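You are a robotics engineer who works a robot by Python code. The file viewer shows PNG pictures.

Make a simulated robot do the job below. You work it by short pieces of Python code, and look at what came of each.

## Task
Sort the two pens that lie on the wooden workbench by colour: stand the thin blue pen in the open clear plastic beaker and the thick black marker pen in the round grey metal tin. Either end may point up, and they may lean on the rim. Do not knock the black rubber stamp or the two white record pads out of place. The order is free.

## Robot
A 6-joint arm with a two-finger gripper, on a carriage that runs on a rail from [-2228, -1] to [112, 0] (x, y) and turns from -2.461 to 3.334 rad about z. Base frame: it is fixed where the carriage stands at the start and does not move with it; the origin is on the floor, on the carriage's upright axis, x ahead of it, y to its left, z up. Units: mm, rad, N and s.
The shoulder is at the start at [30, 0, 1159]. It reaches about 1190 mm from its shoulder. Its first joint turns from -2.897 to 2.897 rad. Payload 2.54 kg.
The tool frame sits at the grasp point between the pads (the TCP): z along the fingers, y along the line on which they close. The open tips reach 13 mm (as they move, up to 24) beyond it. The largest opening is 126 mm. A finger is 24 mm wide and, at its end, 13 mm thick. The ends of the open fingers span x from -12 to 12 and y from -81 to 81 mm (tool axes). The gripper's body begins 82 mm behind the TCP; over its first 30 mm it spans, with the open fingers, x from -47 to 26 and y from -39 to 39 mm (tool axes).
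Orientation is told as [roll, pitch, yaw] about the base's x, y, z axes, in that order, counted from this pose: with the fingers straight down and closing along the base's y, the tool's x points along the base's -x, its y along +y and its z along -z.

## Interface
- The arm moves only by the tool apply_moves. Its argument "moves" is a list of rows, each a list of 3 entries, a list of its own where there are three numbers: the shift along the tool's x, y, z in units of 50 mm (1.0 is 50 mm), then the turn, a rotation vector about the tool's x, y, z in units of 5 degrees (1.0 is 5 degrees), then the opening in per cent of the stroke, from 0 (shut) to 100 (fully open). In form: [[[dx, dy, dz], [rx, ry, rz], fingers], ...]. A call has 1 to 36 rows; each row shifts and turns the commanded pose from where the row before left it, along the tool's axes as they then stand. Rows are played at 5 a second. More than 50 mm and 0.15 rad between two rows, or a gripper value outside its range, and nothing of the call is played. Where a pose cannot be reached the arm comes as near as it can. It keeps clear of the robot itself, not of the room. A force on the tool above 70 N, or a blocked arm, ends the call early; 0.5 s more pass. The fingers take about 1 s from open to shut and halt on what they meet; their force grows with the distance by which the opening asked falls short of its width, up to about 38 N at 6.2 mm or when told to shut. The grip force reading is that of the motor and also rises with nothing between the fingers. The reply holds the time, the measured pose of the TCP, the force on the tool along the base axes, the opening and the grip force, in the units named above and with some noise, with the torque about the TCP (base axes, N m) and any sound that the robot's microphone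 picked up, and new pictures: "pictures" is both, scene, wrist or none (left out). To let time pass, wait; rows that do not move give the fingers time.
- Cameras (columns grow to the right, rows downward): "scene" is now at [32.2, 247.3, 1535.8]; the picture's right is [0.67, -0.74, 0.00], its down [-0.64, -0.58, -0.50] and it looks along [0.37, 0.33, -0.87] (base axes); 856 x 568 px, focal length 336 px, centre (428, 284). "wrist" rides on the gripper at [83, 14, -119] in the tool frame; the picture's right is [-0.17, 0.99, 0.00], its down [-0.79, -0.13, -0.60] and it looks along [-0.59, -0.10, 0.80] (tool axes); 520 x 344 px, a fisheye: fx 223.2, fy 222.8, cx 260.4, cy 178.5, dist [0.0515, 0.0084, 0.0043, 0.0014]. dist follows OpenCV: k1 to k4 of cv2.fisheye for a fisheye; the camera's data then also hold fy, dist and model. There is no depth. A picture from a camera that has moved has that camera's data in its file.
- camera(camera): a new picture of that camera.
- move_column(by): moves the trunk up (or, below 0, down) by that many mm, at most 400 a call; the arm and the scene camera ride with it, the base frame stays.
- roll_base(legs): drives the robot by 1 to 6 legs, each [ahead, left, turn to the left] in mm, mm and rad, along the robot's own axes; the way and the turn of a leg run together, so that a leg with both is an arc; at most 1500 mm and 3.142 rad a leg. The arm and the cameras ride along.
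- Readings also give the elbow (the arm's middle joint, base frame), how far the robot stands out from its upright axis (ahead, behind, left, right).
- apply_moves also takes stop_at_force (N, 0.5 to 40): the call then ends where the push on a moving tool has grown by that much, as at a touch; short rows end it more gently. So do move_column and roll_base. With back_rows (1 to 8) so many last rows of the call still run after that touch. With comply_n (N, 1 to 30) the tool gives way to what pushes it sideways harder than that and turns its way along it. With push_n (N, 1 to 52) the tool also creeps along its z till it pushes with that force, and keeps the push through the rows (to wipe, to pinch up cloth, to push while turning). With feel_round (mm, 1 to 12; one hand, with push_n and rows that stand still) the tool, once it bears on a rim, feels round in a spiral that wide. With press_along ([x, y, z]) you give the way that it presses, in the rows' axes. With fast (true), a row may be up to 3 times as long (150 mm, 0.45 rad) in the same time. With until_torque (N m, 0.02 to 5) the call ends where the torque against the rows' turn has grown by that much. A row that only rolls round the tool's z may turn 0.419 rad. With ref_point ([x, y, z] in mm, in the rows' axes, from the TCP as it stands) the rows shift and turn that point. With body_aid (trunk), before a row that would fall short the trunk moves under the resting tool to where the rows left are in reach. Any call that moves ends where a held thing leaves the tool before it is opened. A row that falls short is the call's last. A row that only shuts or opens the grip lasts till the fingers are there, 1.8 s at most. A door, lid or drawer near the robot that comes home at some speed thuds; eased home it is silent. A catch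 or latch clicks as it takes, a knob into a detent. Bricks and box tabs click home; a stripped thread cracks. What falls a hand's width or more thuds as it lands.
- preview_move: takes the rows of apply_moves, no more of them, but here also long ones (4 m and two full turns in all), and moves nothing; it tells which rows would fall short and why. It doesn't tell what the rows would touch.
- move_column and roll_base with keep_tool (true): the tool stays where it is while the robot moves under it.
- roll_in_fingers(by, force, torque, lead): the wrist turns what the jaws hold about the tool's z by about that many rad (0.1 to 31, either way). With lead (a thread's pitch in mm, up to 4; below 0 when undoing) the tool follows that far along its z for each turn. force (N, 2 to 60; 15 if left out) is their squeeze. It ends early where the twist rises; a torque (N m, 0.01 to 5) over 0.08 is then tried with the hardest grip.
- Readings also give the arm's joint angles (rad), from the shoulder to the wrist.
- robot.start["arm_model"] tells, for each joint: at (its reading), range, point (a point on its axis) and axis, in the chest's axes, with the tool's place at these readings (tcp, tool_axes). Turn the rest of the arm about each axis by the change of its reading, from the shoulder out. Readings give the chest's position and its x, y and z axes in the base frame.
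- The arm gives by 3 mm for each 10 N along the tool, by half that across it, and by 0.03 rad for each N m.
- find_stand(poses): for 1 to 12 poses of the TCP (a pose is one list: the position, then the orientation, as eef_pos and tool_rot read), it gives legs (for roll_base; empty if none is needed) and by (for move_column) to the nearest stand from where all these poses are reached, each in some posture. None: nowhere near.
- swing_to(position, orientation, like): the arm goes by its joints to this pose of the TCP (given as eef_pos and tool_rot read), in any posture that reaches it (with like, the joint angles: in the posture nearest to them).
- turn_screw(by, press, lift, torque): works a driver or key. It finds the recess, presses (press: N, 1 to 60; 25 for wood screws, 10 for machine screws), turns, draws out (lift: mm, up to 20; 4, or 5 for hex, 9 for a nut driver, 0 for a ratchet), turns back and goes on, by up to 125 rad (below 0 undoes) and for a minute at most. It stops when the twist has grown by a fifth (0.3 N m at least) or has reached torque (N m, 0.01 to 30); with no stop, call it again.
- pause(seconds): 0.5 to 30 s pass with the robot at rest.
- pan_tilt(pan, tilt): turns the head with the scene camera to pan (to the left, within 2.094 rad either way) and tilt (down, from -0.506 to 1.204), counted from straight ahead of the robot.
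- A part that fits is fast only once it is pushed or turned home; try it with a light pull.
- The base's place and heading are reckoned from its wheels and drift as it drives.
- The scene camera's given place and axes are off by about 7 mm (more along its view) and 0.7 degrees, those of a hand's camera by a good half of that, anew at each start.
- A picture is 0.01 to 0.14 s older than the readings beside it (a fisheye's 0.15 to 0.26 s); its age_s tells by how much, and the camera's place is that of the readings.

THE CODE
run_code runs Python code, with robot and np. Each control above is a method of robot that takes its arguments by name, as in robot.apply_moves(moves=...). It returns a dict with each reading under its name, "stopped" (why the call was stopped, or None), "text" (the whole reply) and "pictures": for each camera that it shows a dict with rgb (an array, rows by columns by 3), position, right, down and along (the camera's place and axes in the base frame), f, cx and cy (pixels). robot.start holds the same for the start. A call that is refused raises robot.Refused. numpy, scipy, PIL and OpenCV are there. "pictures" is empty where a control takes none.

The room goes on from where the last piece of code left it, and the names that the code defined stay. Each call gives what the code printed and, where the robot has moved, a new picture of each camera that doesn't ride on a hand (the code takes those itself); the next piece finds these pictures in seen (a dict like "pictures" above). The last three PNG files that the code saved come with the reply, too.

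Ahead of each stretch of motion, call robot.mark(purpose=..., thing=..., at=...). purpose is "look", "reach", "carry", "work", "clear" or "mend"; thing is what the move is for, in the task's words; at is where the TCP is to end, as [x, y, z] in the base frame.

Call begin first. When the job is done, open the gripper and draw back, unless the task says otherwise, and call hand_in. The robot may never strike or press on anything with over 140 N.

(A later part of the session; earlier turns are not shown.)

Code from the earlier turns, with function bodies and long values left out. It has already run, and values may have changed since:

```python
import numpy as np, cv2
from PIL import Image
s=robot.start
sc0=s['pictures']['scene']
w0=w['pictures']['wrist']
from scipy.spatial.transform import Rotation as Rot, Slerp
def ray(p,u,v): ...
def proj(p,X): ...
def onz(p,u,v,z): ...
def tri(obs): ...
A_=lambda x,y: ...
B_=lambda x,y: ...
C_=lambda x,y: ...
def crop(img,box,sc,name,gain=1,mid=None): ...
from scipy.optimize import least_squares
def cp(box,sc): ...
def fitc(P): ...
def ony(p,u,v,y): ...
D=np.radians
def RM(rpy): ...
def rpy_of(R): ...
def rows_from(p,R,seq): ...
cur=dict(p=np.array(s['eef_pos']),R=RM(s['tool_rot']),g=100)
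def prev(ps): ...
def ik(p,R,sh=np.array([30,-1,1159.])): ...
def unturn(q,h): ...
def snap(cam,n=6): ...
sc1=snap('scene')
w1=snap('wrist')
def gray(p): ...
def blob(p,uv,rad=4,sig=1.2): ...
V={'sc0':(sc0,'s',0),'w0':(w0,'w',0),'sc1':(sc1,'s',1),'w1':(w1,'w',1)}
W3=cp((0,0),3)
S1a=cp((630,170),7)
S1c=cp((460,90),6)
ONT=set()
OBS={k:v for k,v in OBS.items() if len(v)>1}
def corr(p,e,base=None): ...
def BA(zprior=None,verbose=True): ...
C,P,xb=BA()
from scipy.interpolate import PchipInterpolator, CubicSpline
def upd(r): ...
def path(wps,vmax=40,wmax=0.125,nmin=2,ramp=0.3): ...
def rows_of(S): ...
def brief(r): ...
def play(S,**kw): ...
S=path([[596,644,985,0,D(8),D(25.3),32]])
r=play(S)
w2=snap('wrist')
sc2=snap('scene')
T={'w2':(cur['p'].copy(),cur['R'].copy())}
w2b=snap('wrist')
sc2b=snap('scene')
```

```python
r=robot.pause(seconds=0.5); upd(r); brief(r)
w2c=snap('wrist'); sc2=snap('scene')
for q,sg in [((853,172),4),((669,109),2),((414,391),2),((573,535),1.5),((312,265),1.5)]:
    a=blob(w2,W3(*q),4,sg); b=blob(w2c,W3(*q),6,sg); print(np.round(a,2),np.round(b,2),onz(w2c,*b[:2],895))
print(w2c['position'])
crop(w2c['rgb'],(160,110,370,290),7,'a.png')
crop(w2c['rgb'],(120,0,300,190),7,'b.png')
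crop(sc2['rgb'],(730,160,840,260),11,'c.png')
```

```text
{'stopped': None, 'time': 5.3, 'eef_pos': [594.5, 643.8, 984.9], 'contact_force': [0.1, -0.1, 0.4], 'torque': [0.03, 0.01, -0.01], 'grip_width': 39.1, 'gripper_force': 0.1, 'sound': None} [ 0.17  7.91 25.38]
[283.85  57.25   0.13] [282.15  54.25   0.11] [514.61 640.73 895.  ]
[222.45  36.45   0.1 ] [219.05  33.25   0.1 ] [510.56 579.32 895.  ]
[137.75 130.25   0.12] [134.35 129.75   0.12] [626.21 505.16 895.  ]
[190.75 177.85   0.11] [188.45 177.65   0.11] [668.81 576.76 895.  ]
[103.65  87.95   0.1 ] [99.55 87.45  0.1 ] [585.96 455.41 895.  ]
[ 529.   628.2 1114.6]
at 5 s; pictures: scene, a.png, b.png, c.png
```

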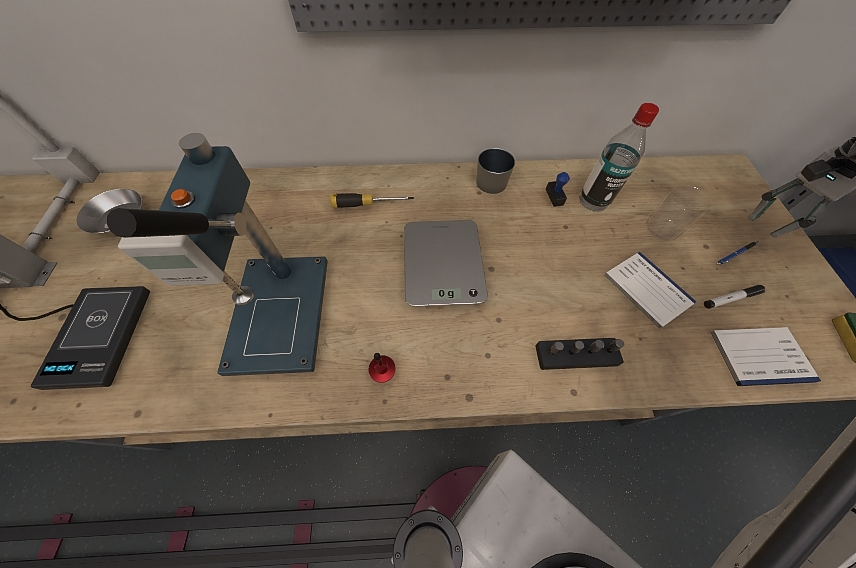

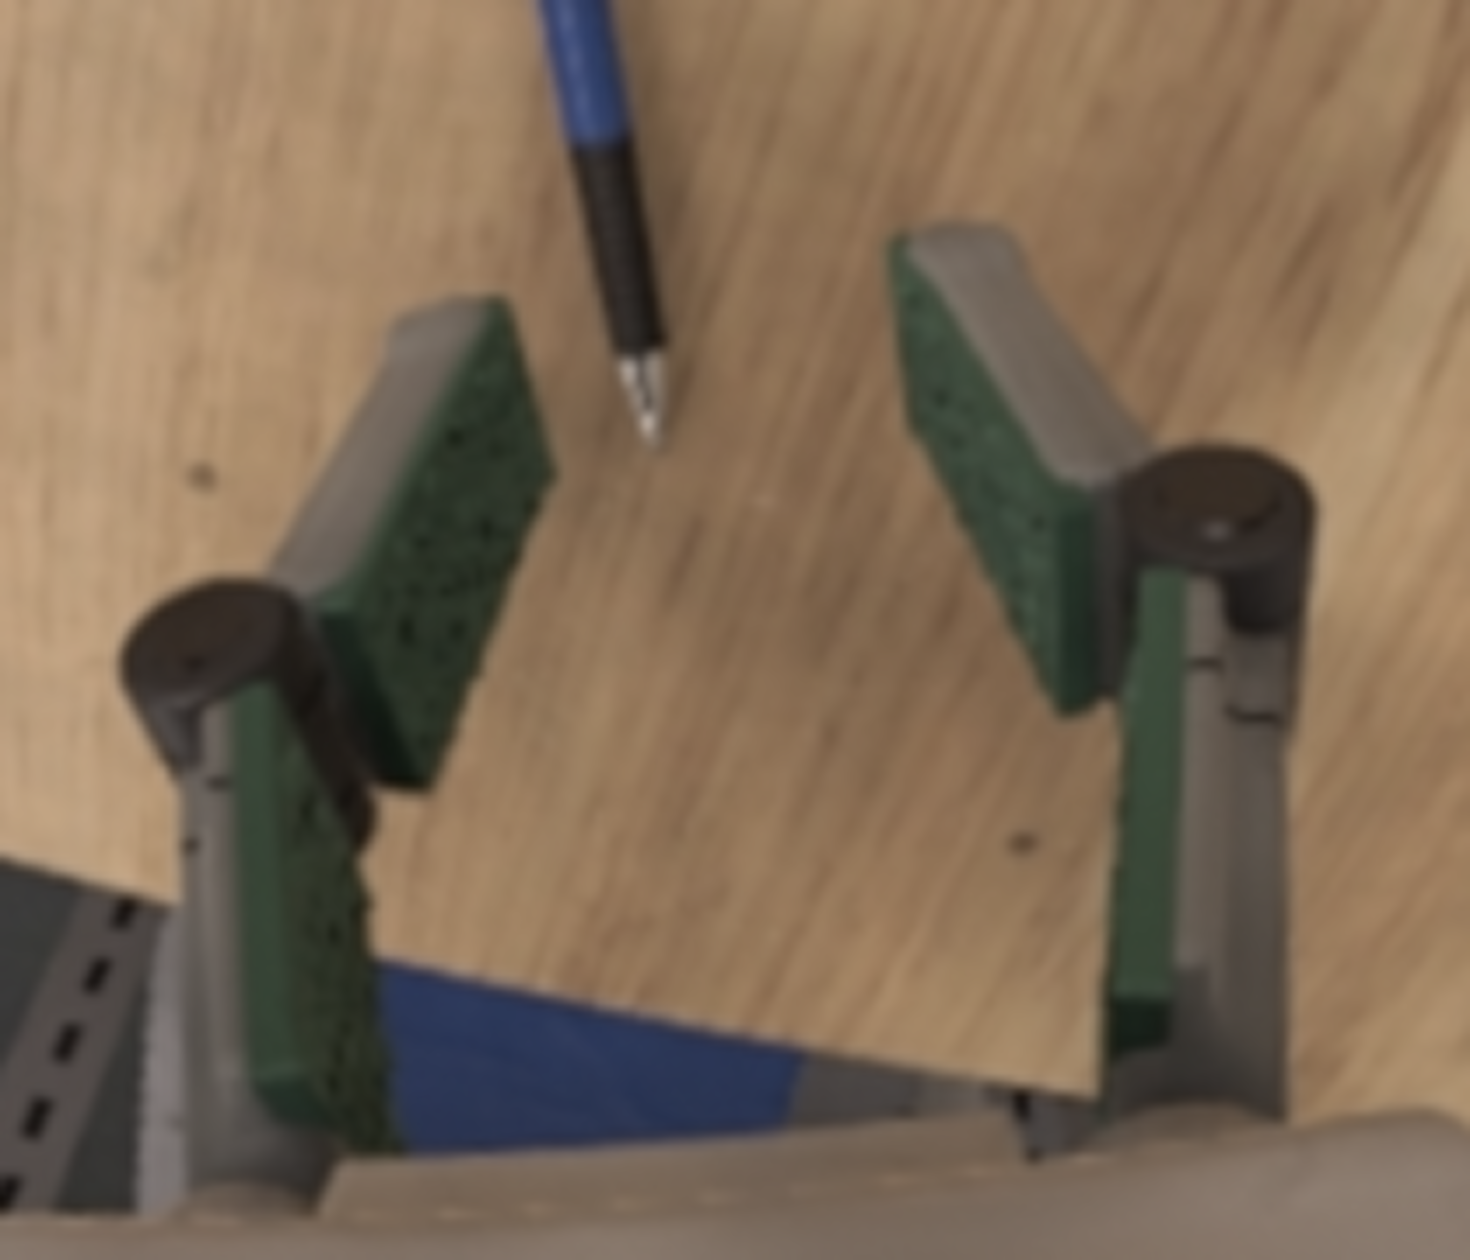

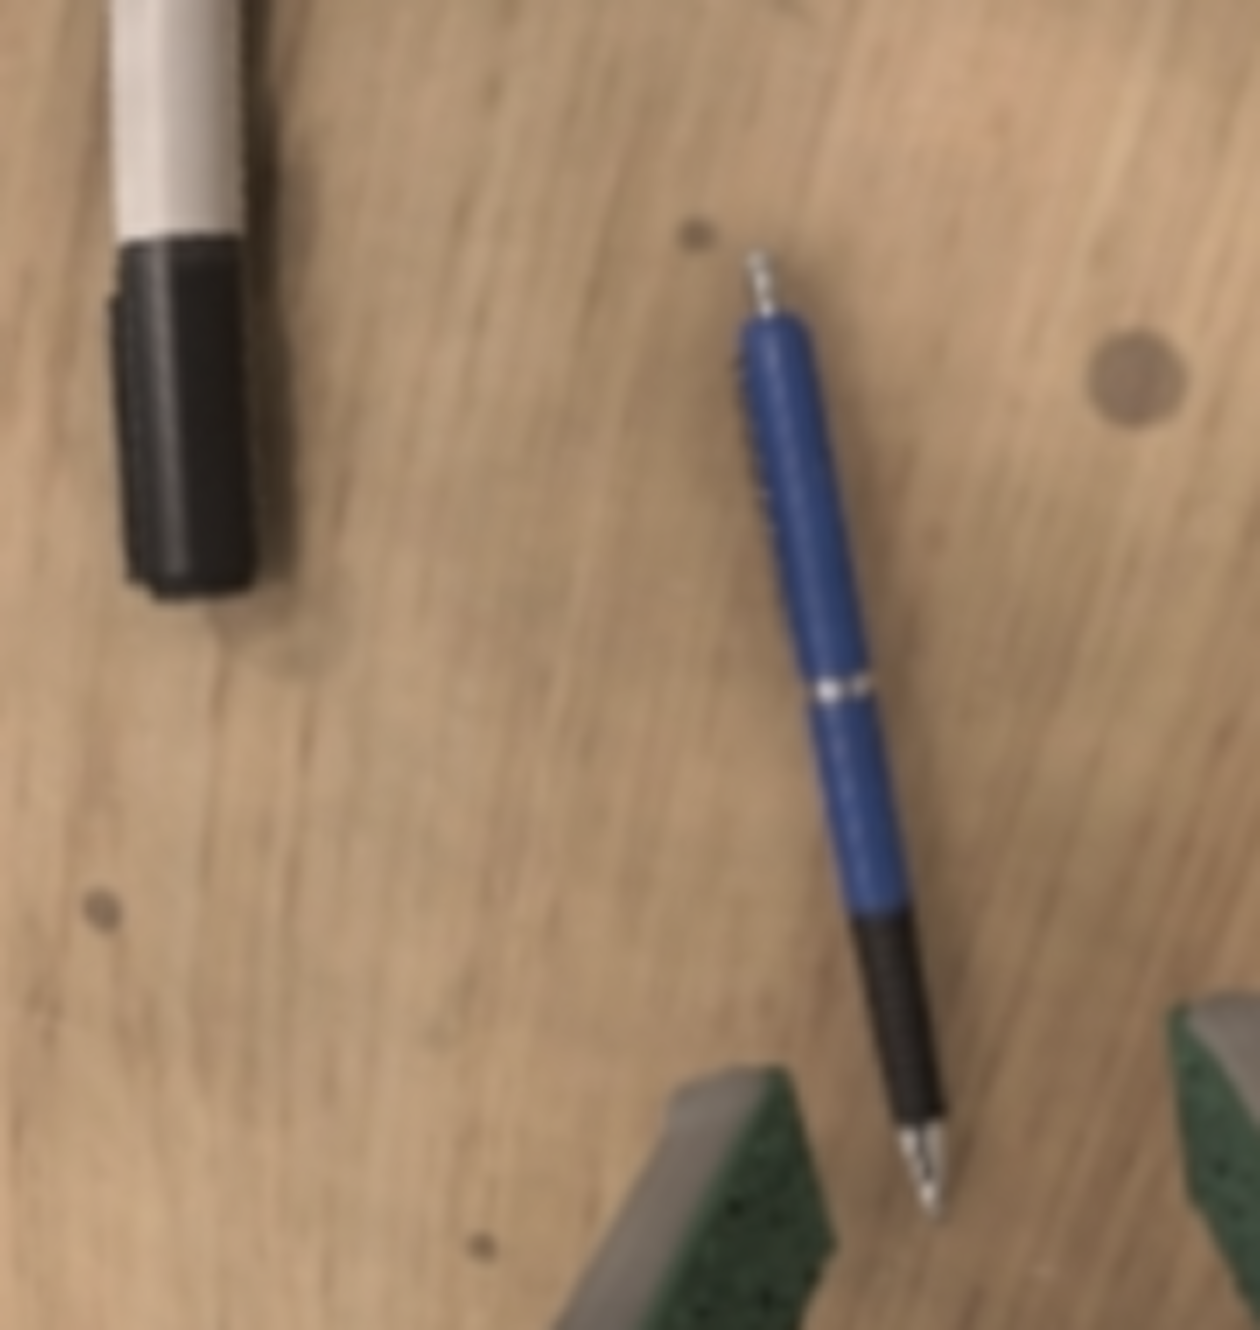

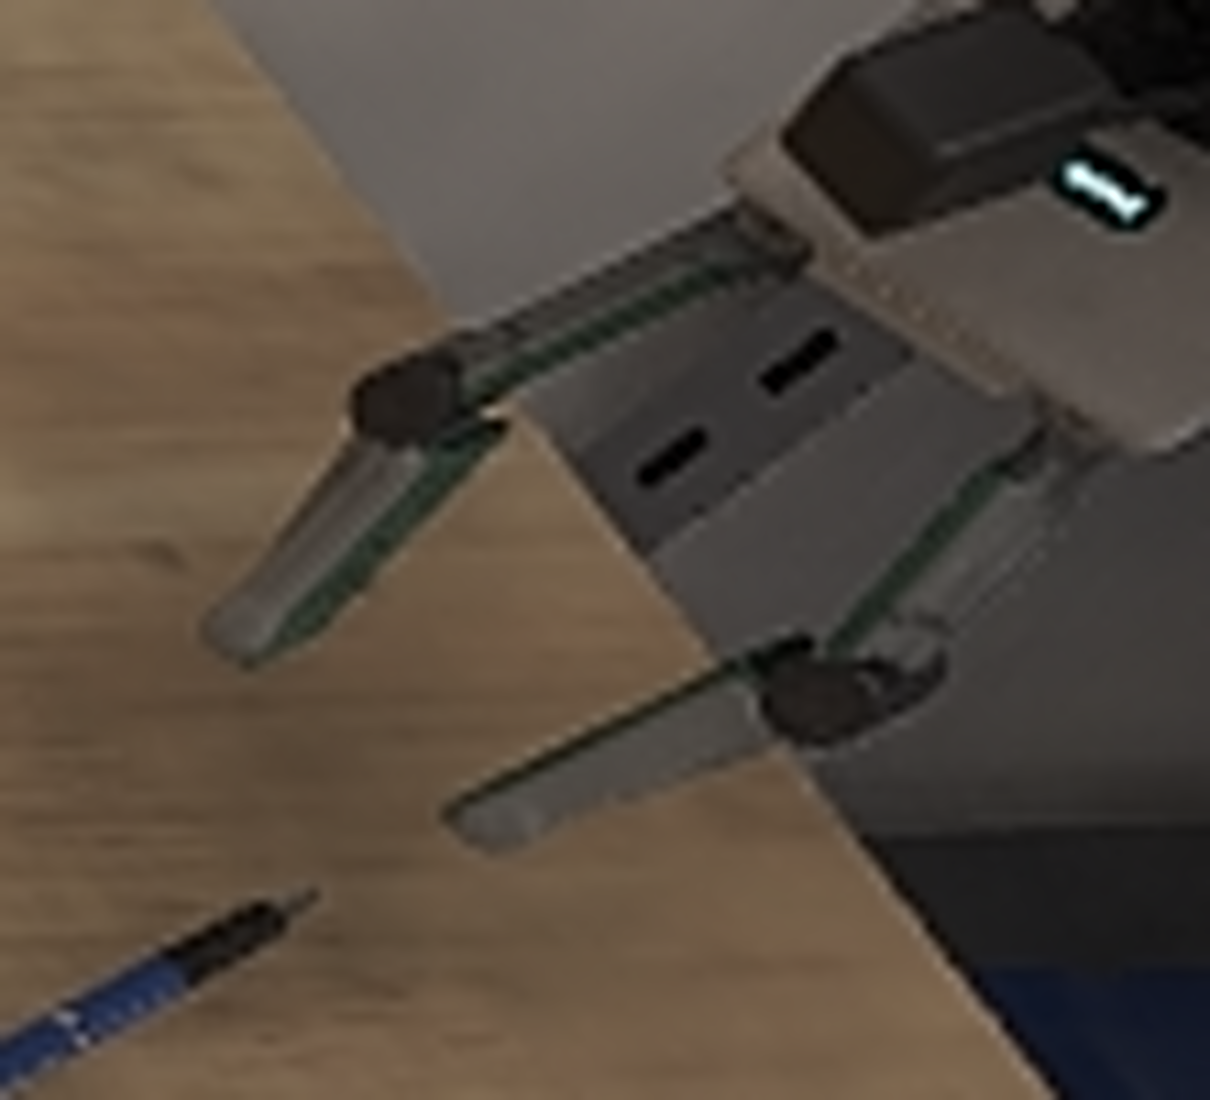

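```python
V['w2']=(w2c,'w',1); V['sc1']=(sc2,'s',1); V['w1']=(w1,'w',2); T['w2']=(cur['p'].copy(),cur['R'].copy())
for n in OBS:
    if 'sc1' in OBS[n]:
        OBS[n]['sc1']=blob(sc2,OBS[n]['sc1'],2)[:2] if n.startswith('k') else tuple(np.array(OBS[n]['sc1'])-0.2)
Wa=cp((160,110),7); Wb=cp((120,0),7); Sc=cp((730,160),11)
for n,uv in {'k0':(282.1,53.7),'k2':(219.05,33.25),'k3':(134.35,129.75),'k6':(188.45,177.65),'k7':(99.55,87.45)}.items(): OBS[n]['w2']=uv
OBS['k0']['w2']=Wb(1137,379)
for j,q in enumerate([(1389,299),(1160,604),(918,692)]):
    b=blob(w2c,W3(*q),6,2); X=onz(w2c,*b[:2],897); n='k%d'%(20+j); o={'w2':b[:2]}
    for v,p,off in (('sc0',sc0,(0,0)),('sc1',sc2,(4,2)),('w1',w1,(6.5,-1))):
        bb=blob(p,proj(p,X)+off,3)
        if bb and bb[2]>0.03: o[v]=bb[:2]
        print(n,v,proj(p,X),bb)
    if len(o)>1: OBS[n]=o; ONT.add(n)
OBS['btip']['w2']=Wb(937,1222); OBS['bend']['w2']=Wb(757,250); OBS['bgrip']['w2']=Wb(881,912)
OBS['corner']['w0']=C_(801,229); OBS.pop('p2b',None)
FING={'w2':[((1,-1),Wa(503,297)),((-1,-1),Wa(557,475)),((1,1),Wa(887,237)),((-1,1),Wa(908,420))],'sc1':[((1,1),Sc(250,668)),((1,-1),Sc(440,815))]}
def BA(zprior=None,verbose=True):
    names=list(OBS); vs=list(V)
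    X0=np.array([tri([(V[v][0],*uv) for v,uv in OBS[n].items()])[0] for n in names])
    def cams(x):
        return {v:corr(V[v][0],(x[0:6] if V[v][1]=='s' else x[6:12])+x[20+6*i:26+6*i],[x[12:15],None,[0,0,x[16]]][V[v][2]]) for i,v in enumerate(vs)}
    o=20+6*len(vs)
    def res(x):
        C=cams(x); X=x[o:].reshape(-1,3); r=[]
        for n,P in zip(names,X):
            sg=0.25 if n.startswith('k') else 0.6
            for v,uv in OBS[n].items(): r+=list((proj(C[v],P)-uv)/sg)
            if n in ONT: r.append((P[2]-x[15])/0.2)
        for v,l in FING.items():
            for (a,b),uv in l: r+=list((proj(C[v],T['w2'][0]+T['w2'][1]@[a*x[17],b*x[18],x[19]])-uv)/0.7)
        r+=[(x[17]-11.5)/.7,(x[18]-19.5)/2,(x[19]-23)/1.0,x[16]/.05]
        r+=list(x[0:6]/[4,4,7,.008,.008,.008])+list(x[6:12]/[2.2,2.2,4,.0045,.0045,.0045])+list(x[12:15]/[3,3,.01])
        for i in range(len(vs)): r+=list(x[20+6*i:26+6*i]/[.8,.8,.8,.0015,.0015,.0015])
        if zprior: r.append((x[15]-zprior[0])/zprior[1])
        return np.array(r)
    x0=np.r_[np.zeros(15),900,-.017,11.5,19.5,23,np.zeros(6*len(vs)),X0.ravel()]
    so=least_squares(res,x0,x_scale='jac',loss='soft_l1')
    x=so.x; cov=np.linalg.inv(so.jac.T@so.jac); sd=np.sqrt(np.diag(cov))
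    if verbose:
        print('rms',np.sqrt(np.mean(so.fun**2)),'max',np.abs(so.fun).max())
        print('scene',x[:3],np.degrees(x[3:6]),'wrist',x[6:9],np.degrees(x[9:12]),'sd',sd[6:9],'base',x[12:14],np.degrees(x[14]),'ZT',x[15],sd[15],'lag',np.degrees(x[16]),'finger',x[17:20])
    return cams(x),dict(zip(names,x[o:].reshape(-1,3))),x
C,P,xb=BA()
for n in P: print(n,P[n],{v:np.round(proj(C[v],P[n])-uv,1).tolist() for v,uv in OBS[n].items()})
```

```text
k20 sc0 [371.52 167.45] (np.float64(369.15), np.float64(167.05), np.float64(0.14473957349269043))
k20 sc1 [650.06 179.82] (np.float64(652.05), np.float64(180.55), np.float64(0.1451963186118685))
k20 w1 [375.57 181.43] None
k21 sc0 [418.99 144.54] (np.float64(417.95), np.float64(143.85), np.float64(0.07819319388998168))
k21 sc1 [713.12 186.41] (np.float64(716.45), np.float64(187.55), np.float64(0.0644403919983314))
k21 w1 [322.57 214.47] (np.float64(330.35), np.float64(214.25), np.float64(0.04942746223342439))
k22 sc0 [458.66 145.32] (np.float64(458.55), np.float64(145.15), np.float64(0.058148517897041105))
k22 sc1 [758.22 210.4 ] (np.float64(761.45), np.float64(212.05), np.float64(0.2084060057447521))
k22 w1 [279.26 217.68] (np.float64(286.85), np.float64(217.75), np.float64(0.03564101323028939))
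rms 0.5153042438039553 max 4.676657332902323
scene [-2.42  0.45 17.03] [ 0.25  0.16 -0.26] wrist [-1.21 -3.15 -4.12] [ 0.23 -0.03  0.03] sd [0.85 1.15 2.08] base [-0.05 -1.57] -0.11158247643546301 ZT 898.2994847448006 1.696712553193549 lag -0.997318307535734 finger [11.73 20.33 22.78]
k0 [508.85 637.58 898.24] {'sc0': [-0.1, -0.1], 'sc1': [0.0, -0.1], 'w1': [0.1, 0.1], 'w2': [-0.1, -0.1]}
k1 [429.99 581.6  898.29] {'sc0': [0.1, -0.0], 'sc1': [-0.0, -0.0], 'w1': [0.0, -0.0]}
k2 [505.3  576.83 898.35] {'sc0': [0.1, 0.1], 'sc1': [0.0, 0.0], 'w1': [-0.0, -0.1], 'w2': [0.1, 0.1]}
k3 [620.56 502.81 898.28] {'sc0': [0.0, -0.1], 'sc1': [-0.1, -0.0], 'w1': [0.0, -0.0], 'w2': [-0.1, 0.0]}
k4 [385.44 766.79 898.31] {'sc0': [0.0, 0.1], 'sc1': [-0.0, 0.0], 'w1': [0.0, 0.1]}
k5 [655.89 741.9  898.3 ] {'sc0': [0.0, -0.0], 'sc1': [-0.1, 0.1], 'w1': [0.0, 0.0]}
k6 [662.77 574.28 898.29] {'sc0': [0.1, -0.1], 'sc1': [-0.0, -0.1], 'w1': [-0.0, -0.1], 'w2': [0.0, -0.0]}
k7 [580.53 453.12 898.3 ] {'sc0': [0.0, -0.0], 'sc1': [-0.1, -0.0], 'w1': [0.0, -0.1], 'w2': [-0.0, 0.1]}
k8 [199.52 708.14 898.31] {'sc0': [-0.0, 0.1], 'sc1': [-0.0, -0.0], 'w1': [-0.0, 0.1]}
k9 [  6.77 827.79 898.29] {'sc0': [-0.0, 0.1], 'sc1': [0.1, -0.1]}
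k10 [-69.54 884.36 898.3 ] {'sc0': [-0.0, 0.0], 'sc1': [0.0, 0.0]}
k11 [  4.46 598.68 898.32] {'sc0': [0.2, -0.0], 'sc1': [-0.4, -0.1]}
k12 [  4.12 474.93 898.29] {'sc0': [-0.3, 0.0], 'sc1': [0.3, 0.1]}
corner [762.51 300.45 898.32] {'sc0': [-0.5, 0.0], 'w0': [-0.7, 0.3], 'w1': [0.3, -0.1]}
p2a [569.28 431.4  906.11] {'sc0': [-0.2, 0.1], 'w0': [0.0, -0.0], 'w1': [-0.2, 0.1]}
p2c [420.02 430.89 908.02] {'sc0': [-0.2, -0.0], 'w1': [-0.1, -0.0]}
p1a [414.1  494.36 908.58] {'sc0': [0.1, -0.1], 'sc1': [0.0, 0.2], 'w1': [0.2, 0.0]}
p1b [341.15 623.29 909.26] {'sc0': [-0.2, -0.1], 'sc1': [0.0, -0.1], 'w1': [-0.2, -0.1]}
p1c [322.63 443.06 907.92] {'sc0': [-0.1, -0.1], 'sc1': [-0.1, -0.1], 'w1': [-0.2, -0.0]}
btip [634.42 645.   903.39] {'sc0': [-0.1, 0.2], 'sc1': [-0.0, -0.1], 'w1': [-0.3, 0.6], 'w2': [-0.0, -0.1]}
bend [505.65 586.05 902.77] {'sc0': [-0.1, -0.5], 'sc1': [0.1, 0.2], 'w1': [-0.4, -0.2], 'w2': [0.2, -0.1]}
bgrip [588.26 624.15 906.64] {'sc0': [-0.4, -0.4], 'sc1': [-0.6, 0.2], 'w1': [0.3, 0.2], 'w2': [-0.5, 0.1]}
stampknob [192.66 800.46 964.81] {'sc0': [-0.0, -0.2], 'sc1': [-0.1, 0.5], 'w1': [0.1, 0.1]}
k20 [466.31 852.29 898.31] {'w2': [-0.0, 0.0], 'sc0': [-0.0, 0.1], 'sc1': [0.0, -0.1]}
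k21 [623.65 820.17 898.3 ] {'w2': [0.1, 0.1], 'sc0': [0.1, 0.2], 'sc1': [0.0, -0.0], 'w1': [-0.1, -0.3]}
k22 [697.41 732.81 898.28] {'w2': [0.1, -0.1], 'sc0': [-0.0, -0.0], 'sc1': [1.2, 0.2], 'w1': [0.1, 0.0]}
at 5 s; pictures: none, as the robot has not moved
```

```python
ZT=xb[15]
tp,R=T['w2']
def intool(p,uv,tp,R,ax=0,val=11.7):
    o,d=ray(p,*uv); o=R.T@(o-tp); d=R.T@d; return o+d*(val-o[ax])/d[ax]
for q in [(887,237),(910,232),(945,222),(1000,225),(1020,245),(1035,290),(1150,440),(1062,490),(1215,495),(1140,570),(1112,997),(1170,997)]:
    print(q,intool(C['w2'],Wa(*q),tp,R))
print('open')
for q in [(715,288),(725,283),(748,286),(755,300),(728,368),(770,380)]:
    print(q,intool(corr(w0,xb[6:12]),C_(*q),np.array(s['eef_pos']),RM(s['tool_rot'])))
for a,b,z in [((742,350),(815,340),903),((803,680),(872,668),903),((848,915),(912,905),903),((893,1120),(947,1112),903),((112,100),(238,100),907),((118,260),(243,255),907),((115,400),(248,400),907)]:
    print(np.linalg.norm(onz(C['w2'],*Wb(*a),z)-onz(C['w2'],*Wb(*b),z)),(onz(C['w2'],*Wb(*a),z)+onz(C['w2'],*Wb(*b),z))/2)
f=cp((370,150),14)
top=[(245,203),(358,163),(520,175),(620,240),(662,340),(587,455),(540,482),(460,512),(400,512),(275,495),(155,340)]
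bot=[(265,850),(340,900),(450,918),(560,890),(640,820)]
top1=[(402,107),(455,122),(473,129),(540,185),(573,245),(460,298),(440,298),(395,283),(320,235),(295,175),(330,110)]
bot1=[(115,385),(145,440),(200,478),(260,492),(300,488)]
print('bk bot',fitc([onz(C['sc0'],*f(*q),ZT) for q in bot]),fitc([onz(C['sc1'],*S1a(*q),ZT) for q in bot1]))
for z in (990,995,1000): print(z,fitc([onz(C['sc0'],*f(*q),z) for q in top]),fitc([onz(C['sc1'],*S1a(*q),z) for q in top1]))
f=cp((175,215),14)
top=[(130,460),(200,310),(330,205),(550,140),(700,170),(790,320),(740,460),(600,590),(380,655),(200,605)]
bot=[(540,865),(640,872),(780,845),(900,760),(965,650),(968,580)]
top1=[(108,420),(135,372),(215,347),(300,372),(334,430),(300,483),(225,502),(145,478)]
bot1=[(100,555),(125,597),(190,620),(250,607),(283,572)]
print('tin bot',fitc([onz(C['sc0'],*f(*q),ZT) for q in bot]),fitc([onz(C['sc1'],*S1c(*q),ZT) for q in bot1]))
for z in (965,970,975): print(z,fitc([onz(C['sc0'],*f(*q),z) for q in top]),fitc([onz(C['sc1'],*S1c(*q),z) for q in top1]))
print('bottle top',tri([(C['sc0'],*B_(710,122)),(C['sc1'],*S1c(1140,105))]))
print('wall',onz(C['sc1'],*S1c(400,425),ZT),onz(C['sc0'],*B_(0,865),ZT))
```

```text
(887, 237) [11.7  20.39 23.11]
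(910, 232) [11.7  22.85 23.51]
(945, 222) [11.7  26.69 24.66]
(1000, 225) [11.7  32.17 22.36]
(1020, 245) [11.7  33.44 17.55]
(1035, 290) [11.7  33.31  8.3 ]
(1150, 440) [ 11.7   38.32 -18.11]
(1062, 490) [ 11.7   29.96 -23.13]
(1215, 495) [ 11.7   41.65 -26.43]
(1140, 570) [ 11.7   33.89 -33.98]
(1112, 997) [ 11.7   24.7  -70.53]
(1170, 997) [ 11.7   27.97 -71.12]
open
(715, 288) [11.7  70.72 13.46]
(725, 283) [11.7  75.64 16.15]
(748, 286) [11.7  83.02 12.17]
(755, 300) [11.7  81.31  2.46]
(728, 368) [ 11.7   58.6  -29.88]
(770, 380) [ 11.7   68.08 -37.18]
9.57022071037989 [517.22 591.77 903.  ]
9.521897565786125 [557.91 610.28 903.  ]
9.246105775383839 [588.86 624.29 903.  ]
8.230049004667519 [618.2  637.98 903.  ]
19.22148907152726 [499.25 503.22 907.  ]
19.22546709731185 [520.31 508.48 907.  ]
20.83545518233783 [539.54 512.14 907.  ]
bk bot (array([431.5 , 697.15,  38.07]), np.float64(0.050999036398025055)) (array([430.51, 696.03,  36.92]), np.float64(0.2133661820774364))
990 (array([434.19, 700.4 ,  40.81]), np.float64(0.6780191864991778)) (array([437.62, 700.58,  40.42]), np.float64(2.0625578897627577))
995 (array([430.45, 696.18,  40.42]), np.float64(0.6716331449155604)) (array([432.05, 695.92,  40.04]), np.float64(2.0431234021317906))
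1000 (array([426.7 , 691.97,  40.04]), np.float64(0.6652471036073351)) (array([426.47, 691.25,  39.66]), np.float64(2.0236889159430973))
tin bot (array([ 43.53, 864.09,  40.22]), np.float64(0.868809760331807)) (array([ 44.56, 864.98,  39.91]), np.float64(0.8004957846242675))
965 (array([ 44.56, 867.53,  46.4 ]), np.float64(0.7899835064741652)) (array([ 46.18, 867.81,  45.94]), np.float64(1.382754779231746))
970 (array([ 44.49, 862.  ,  45.99]), np.float64(0.7828775526528773)) (array([ 44.38, 861.85,  45.53]), np.float64(1.370311965180015))
975 (array([ 44.42, 856.48,  45.57]), np.float64(0.7757715992847949)) (array([ 42.58, 855.89,  45.12]), np.float64(1.3578691483014822))
bottle top (array([ 292.84,  790.4 , 1141.77]), [0.5, 0.5])
wall [151.26 942.24 898.3 ] [-67.57 943.4  898.3 ]
at 5 s; pictures: none, as the robot has not moved
```

```python
hB=D(24.6); gB=P['bend'][:2]+111*np.array([np.cos(hB),np.sin(hB)])+[0,0.3]; print(gB)
robot.mark(purpose='reach',thing='thin blue pen',at=[float(gB[0]),float(gB[1]),923])
r=play(path([[gB[0],gB[1],950,0,0,hB,26],[gB[0],gB[1],928,0,0,hB,26]],vmax=20,wmax=0.06))
if r and not r['stopped']:
    S=np.array([[gB[0],gB[1],cur['p'][2]-1.0*i,0,0,hB,26] for i in range(1,11)])
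    r=play(S,stop_at_force=2.5)
w3=snap('wrist'); sc3=snap('scene')
crop(w3['rgb'],(130,0,390,260),5,'a.png')
crop(sc3['rgb'],(700,190,820,300),10,'b.png')
```

```text
[606.57 632.56]
6 rows
time: 6.9
eef_pos: [608.1, 633.5, 929.5]
tool_rot: [-0.005, -0.001, 0.434]
contact_force: [0.1, 0.5, 0.4]
torque: [-0.02, 0.0, -0.05]
grip_width: 32.4
gripper_force: 0.0
joint angles: [-0.019, 1.07, 0.0, 2.101, -0.005, 1.571, 0.374]
elbow: [294.8, 304.2, 1374.1]
joints allow a turn about the tool's z of: [2.618, -3.316]
trunk travel left (down, up): [-379.0, 111.0]
robot x, y, heading: [2.6, 0.1, 0.786]
stands out: [928.0, 1828.0, 1833.0, 334.0]
chest position: [0.1, -1.0, 1159.0]
chest axes: [[0.7058, 0.7084, 0.0], [-0.7084, 0.7058, 0.0], [0.0, 0.0, 1.0]]
head pan, tilt: [0.735, 1.051]
10 rows
time: 9.0
eef_pos: [607.4, 631.5, 923.9]
tool_rot: [-0.003, -0.001, 0.424]
contact_force: [-0.4, 0.6, 0.0]
torque: [0.02, 0.02, -0.01]
grip_width: 32.4
gripper_force: 0.2
joint angles: [-0.019, 1.072, 0.0, 2.112, -0.003, 1.571, 0.382]
elbow: [294.7, 303.8, 1372.7]
joints allow a turn about the tool's z of: [2.618, -3.316]
trunk travel left (down, up): [-379.0, 111.0]
robot x, y, heading: [2.6, 0.1, 0.786]
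stands out: [926.0, 1828.0, 1833.0, 334.0]
chest position: [0.1, -1.0, 1159.0]
chest axes: [[0.7058, 0.7084, 0.0], [-0.7084, 0.7058, 0.0], [0.0, 0.0, 1.0]]
head pan, tilt: [0.735, 1.051]
stopped in row 8: the force on the tool changed by as much as was asked; the commanded pose now lies on the row's line, as far along as the tool got
at 9 s; pictures: scene, a.png, b.png
```

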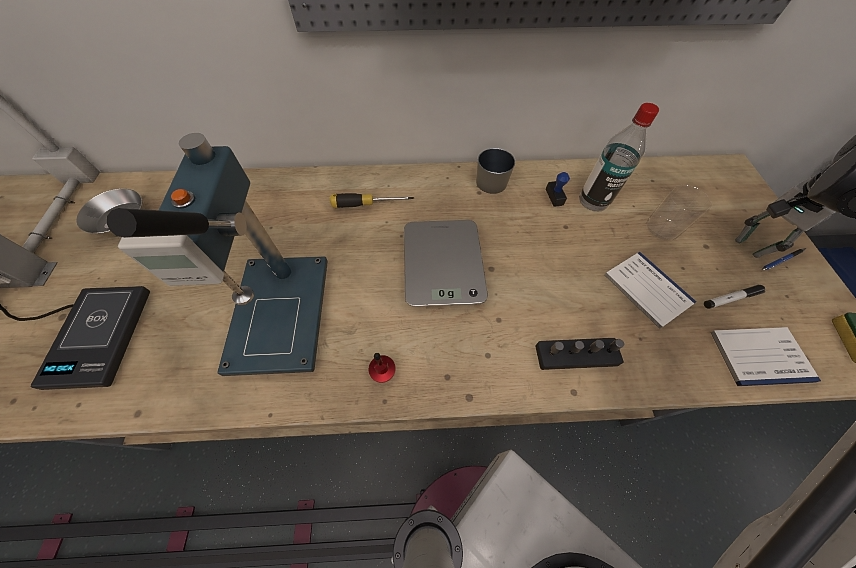

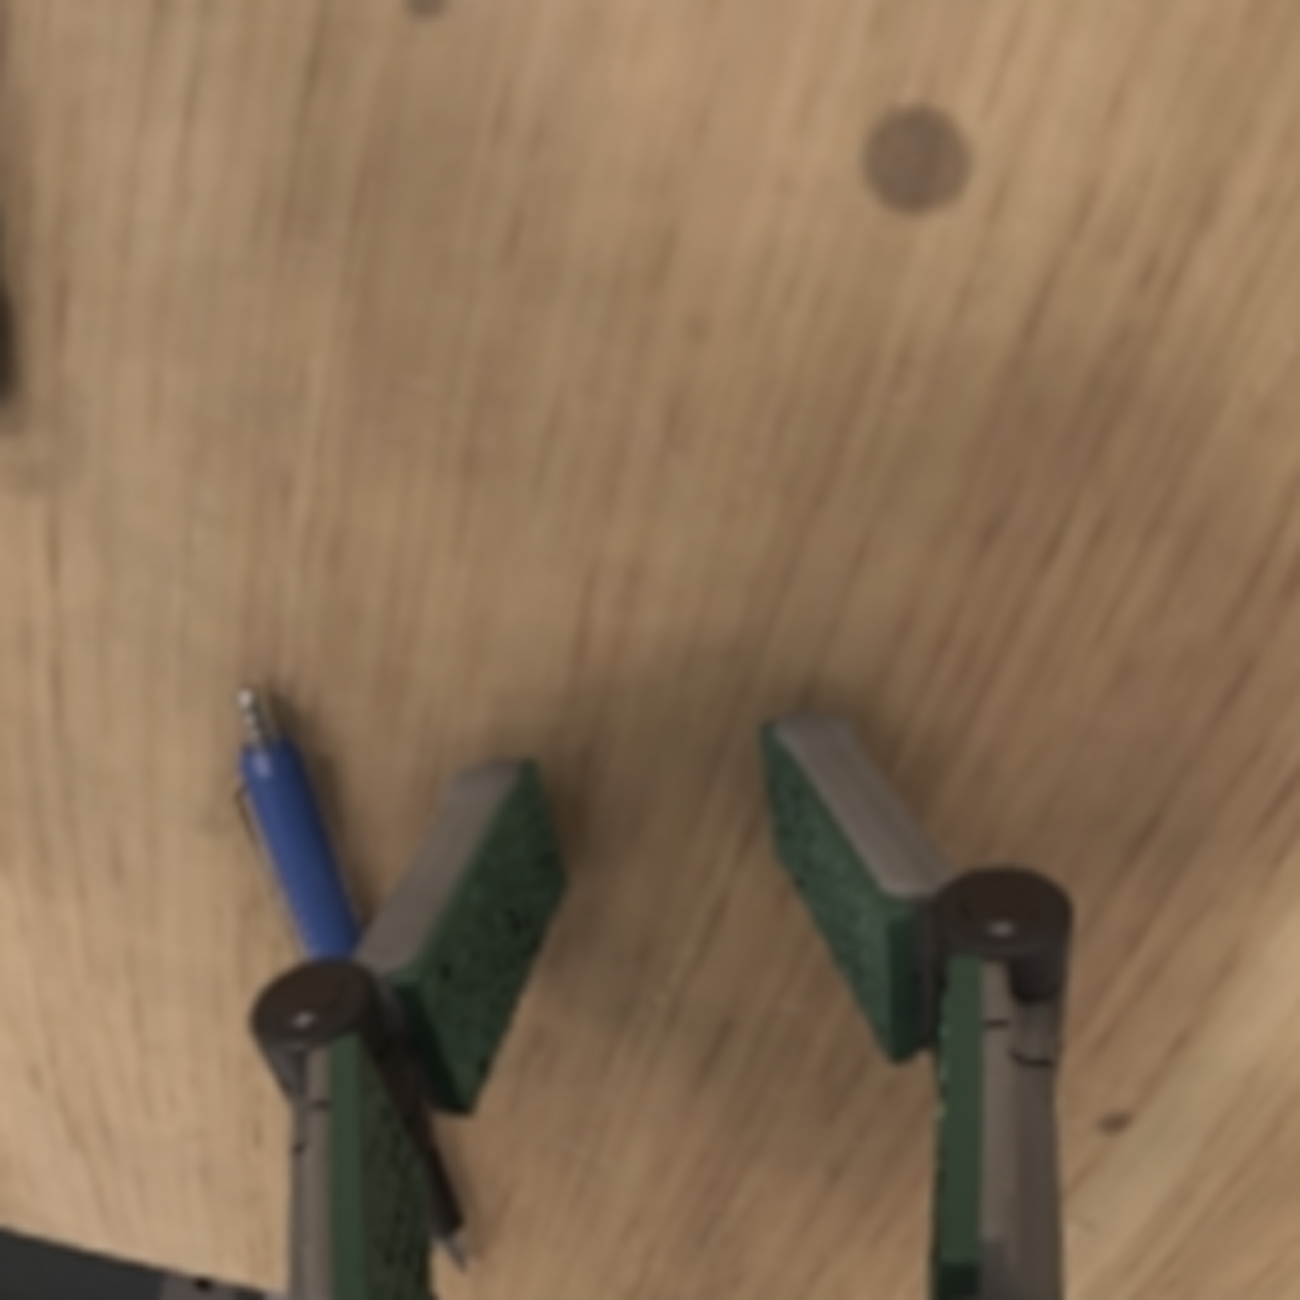

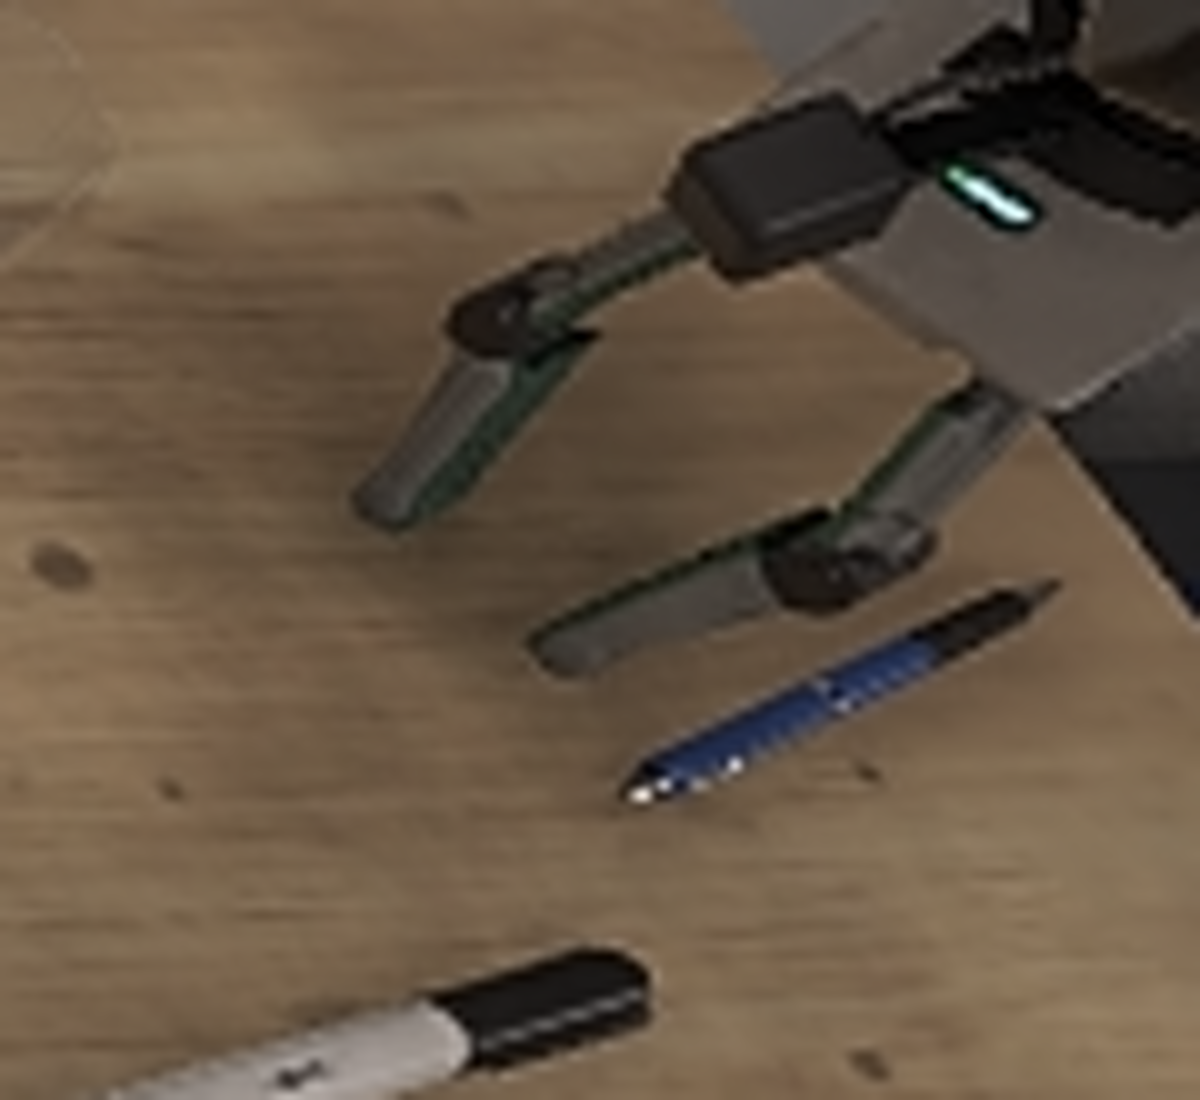

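```python
r=robot.pause(seconds=0.5); upd(r); brief(r)
w3=snap('wrist'); sc3=snap('scene')
CS=lambda p: dict(C['sc1'],rgb=p['rgb'])
CW=lambda p: corr(p,xb[6:12])
Wa3=cp((130,0),5); Sb3=cp((700,190),10)
print('k0',onz(CW(w3),*Wa3(916,160),ZT),P['k0'],'k5',onz(CW(w3),*Wa3(1114,1122),ZT),P['k5'])
for n,a,b in (('end',(246,688),(620,800)),('tip',(467,1271),(1062,582))):
    print(n,onz(CW(w3),*Wa3(*a),903.3),onz(CS(sc3),*Sb3(*b),903.3),tri([(CW(w3),*Wa3(*a)),(CS(sc3),*Sb3(*b))]))
# rack front post: intersect the vertical planes through it from two views
def vline(p,uv):
    o,d=ray(p,*uv); return o[:2],d[:2]/np.linalg.norm(d[:2])
def vx(ls):
    A=np.zeros((2,2));b=np.zeros(2)
    for o,d in ls: M=np.eye(2)-np.outer(d,d);A+=M;b+=M@o
    return np.linalg.solve(A,b)
print('front post',vx([vline(C['sc0'],(440+465/3,345/3)),vline(C['w0'],C_(830,360)),vline(C['w1'],W3(465,825)),vline(C['w2'],Wa(70,1040))]))
print('back post',vx([vline(C['sc0'],(440+128/3,225/3)),vline(C['w1'],W3(800,750)),vline(C['w2'],Wa(1022,1110))]))
crop(w3['rgb'],(130,0,390,260),5,'a.png')
crop(sc3['rgb'],(700,190,820,300),10,'b.png')
d=np.abs(sc3['rgb']-sc2['rgb']).mean(2); Image.fromarray(np.clip(d*4,0,255).astype(np.uint8)).save('c.png')
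```

```text
{'stopped': None, 'time': 9.5, 'eef_pos': [607.4, 631.5, 923.9], 'contact_force': [0.1, 0.1, 0.3], 'torque': [0.0, 0.01, 0.0], 'grip_width': 32.4, 'gripper_force': 0.0, 'sound': None} [-0.29 -0.06 24.29]
k0 [510.49 636.88 898.3 ] [508.85 637.58 898.24] k5 [655.74 739.74 898.3 ] [655.89 741.9  898.3 ]
end [600.07 567.82 903.3 ] [597.48 566.85 903.3 ] (array([600.44, 567.74, 901.56]), [0.6, 0.6])
tip [730.85 620.24 903.3 ] [731.03 620.07 903.3 ] (array([731.47, 620.28, 902.94]), [0.0, 0.0])
front post [1068.79  505.26]
back post [1035.43  909.8 ]
at 10 s; pictures: scene, a.png, b.png, c.png
```

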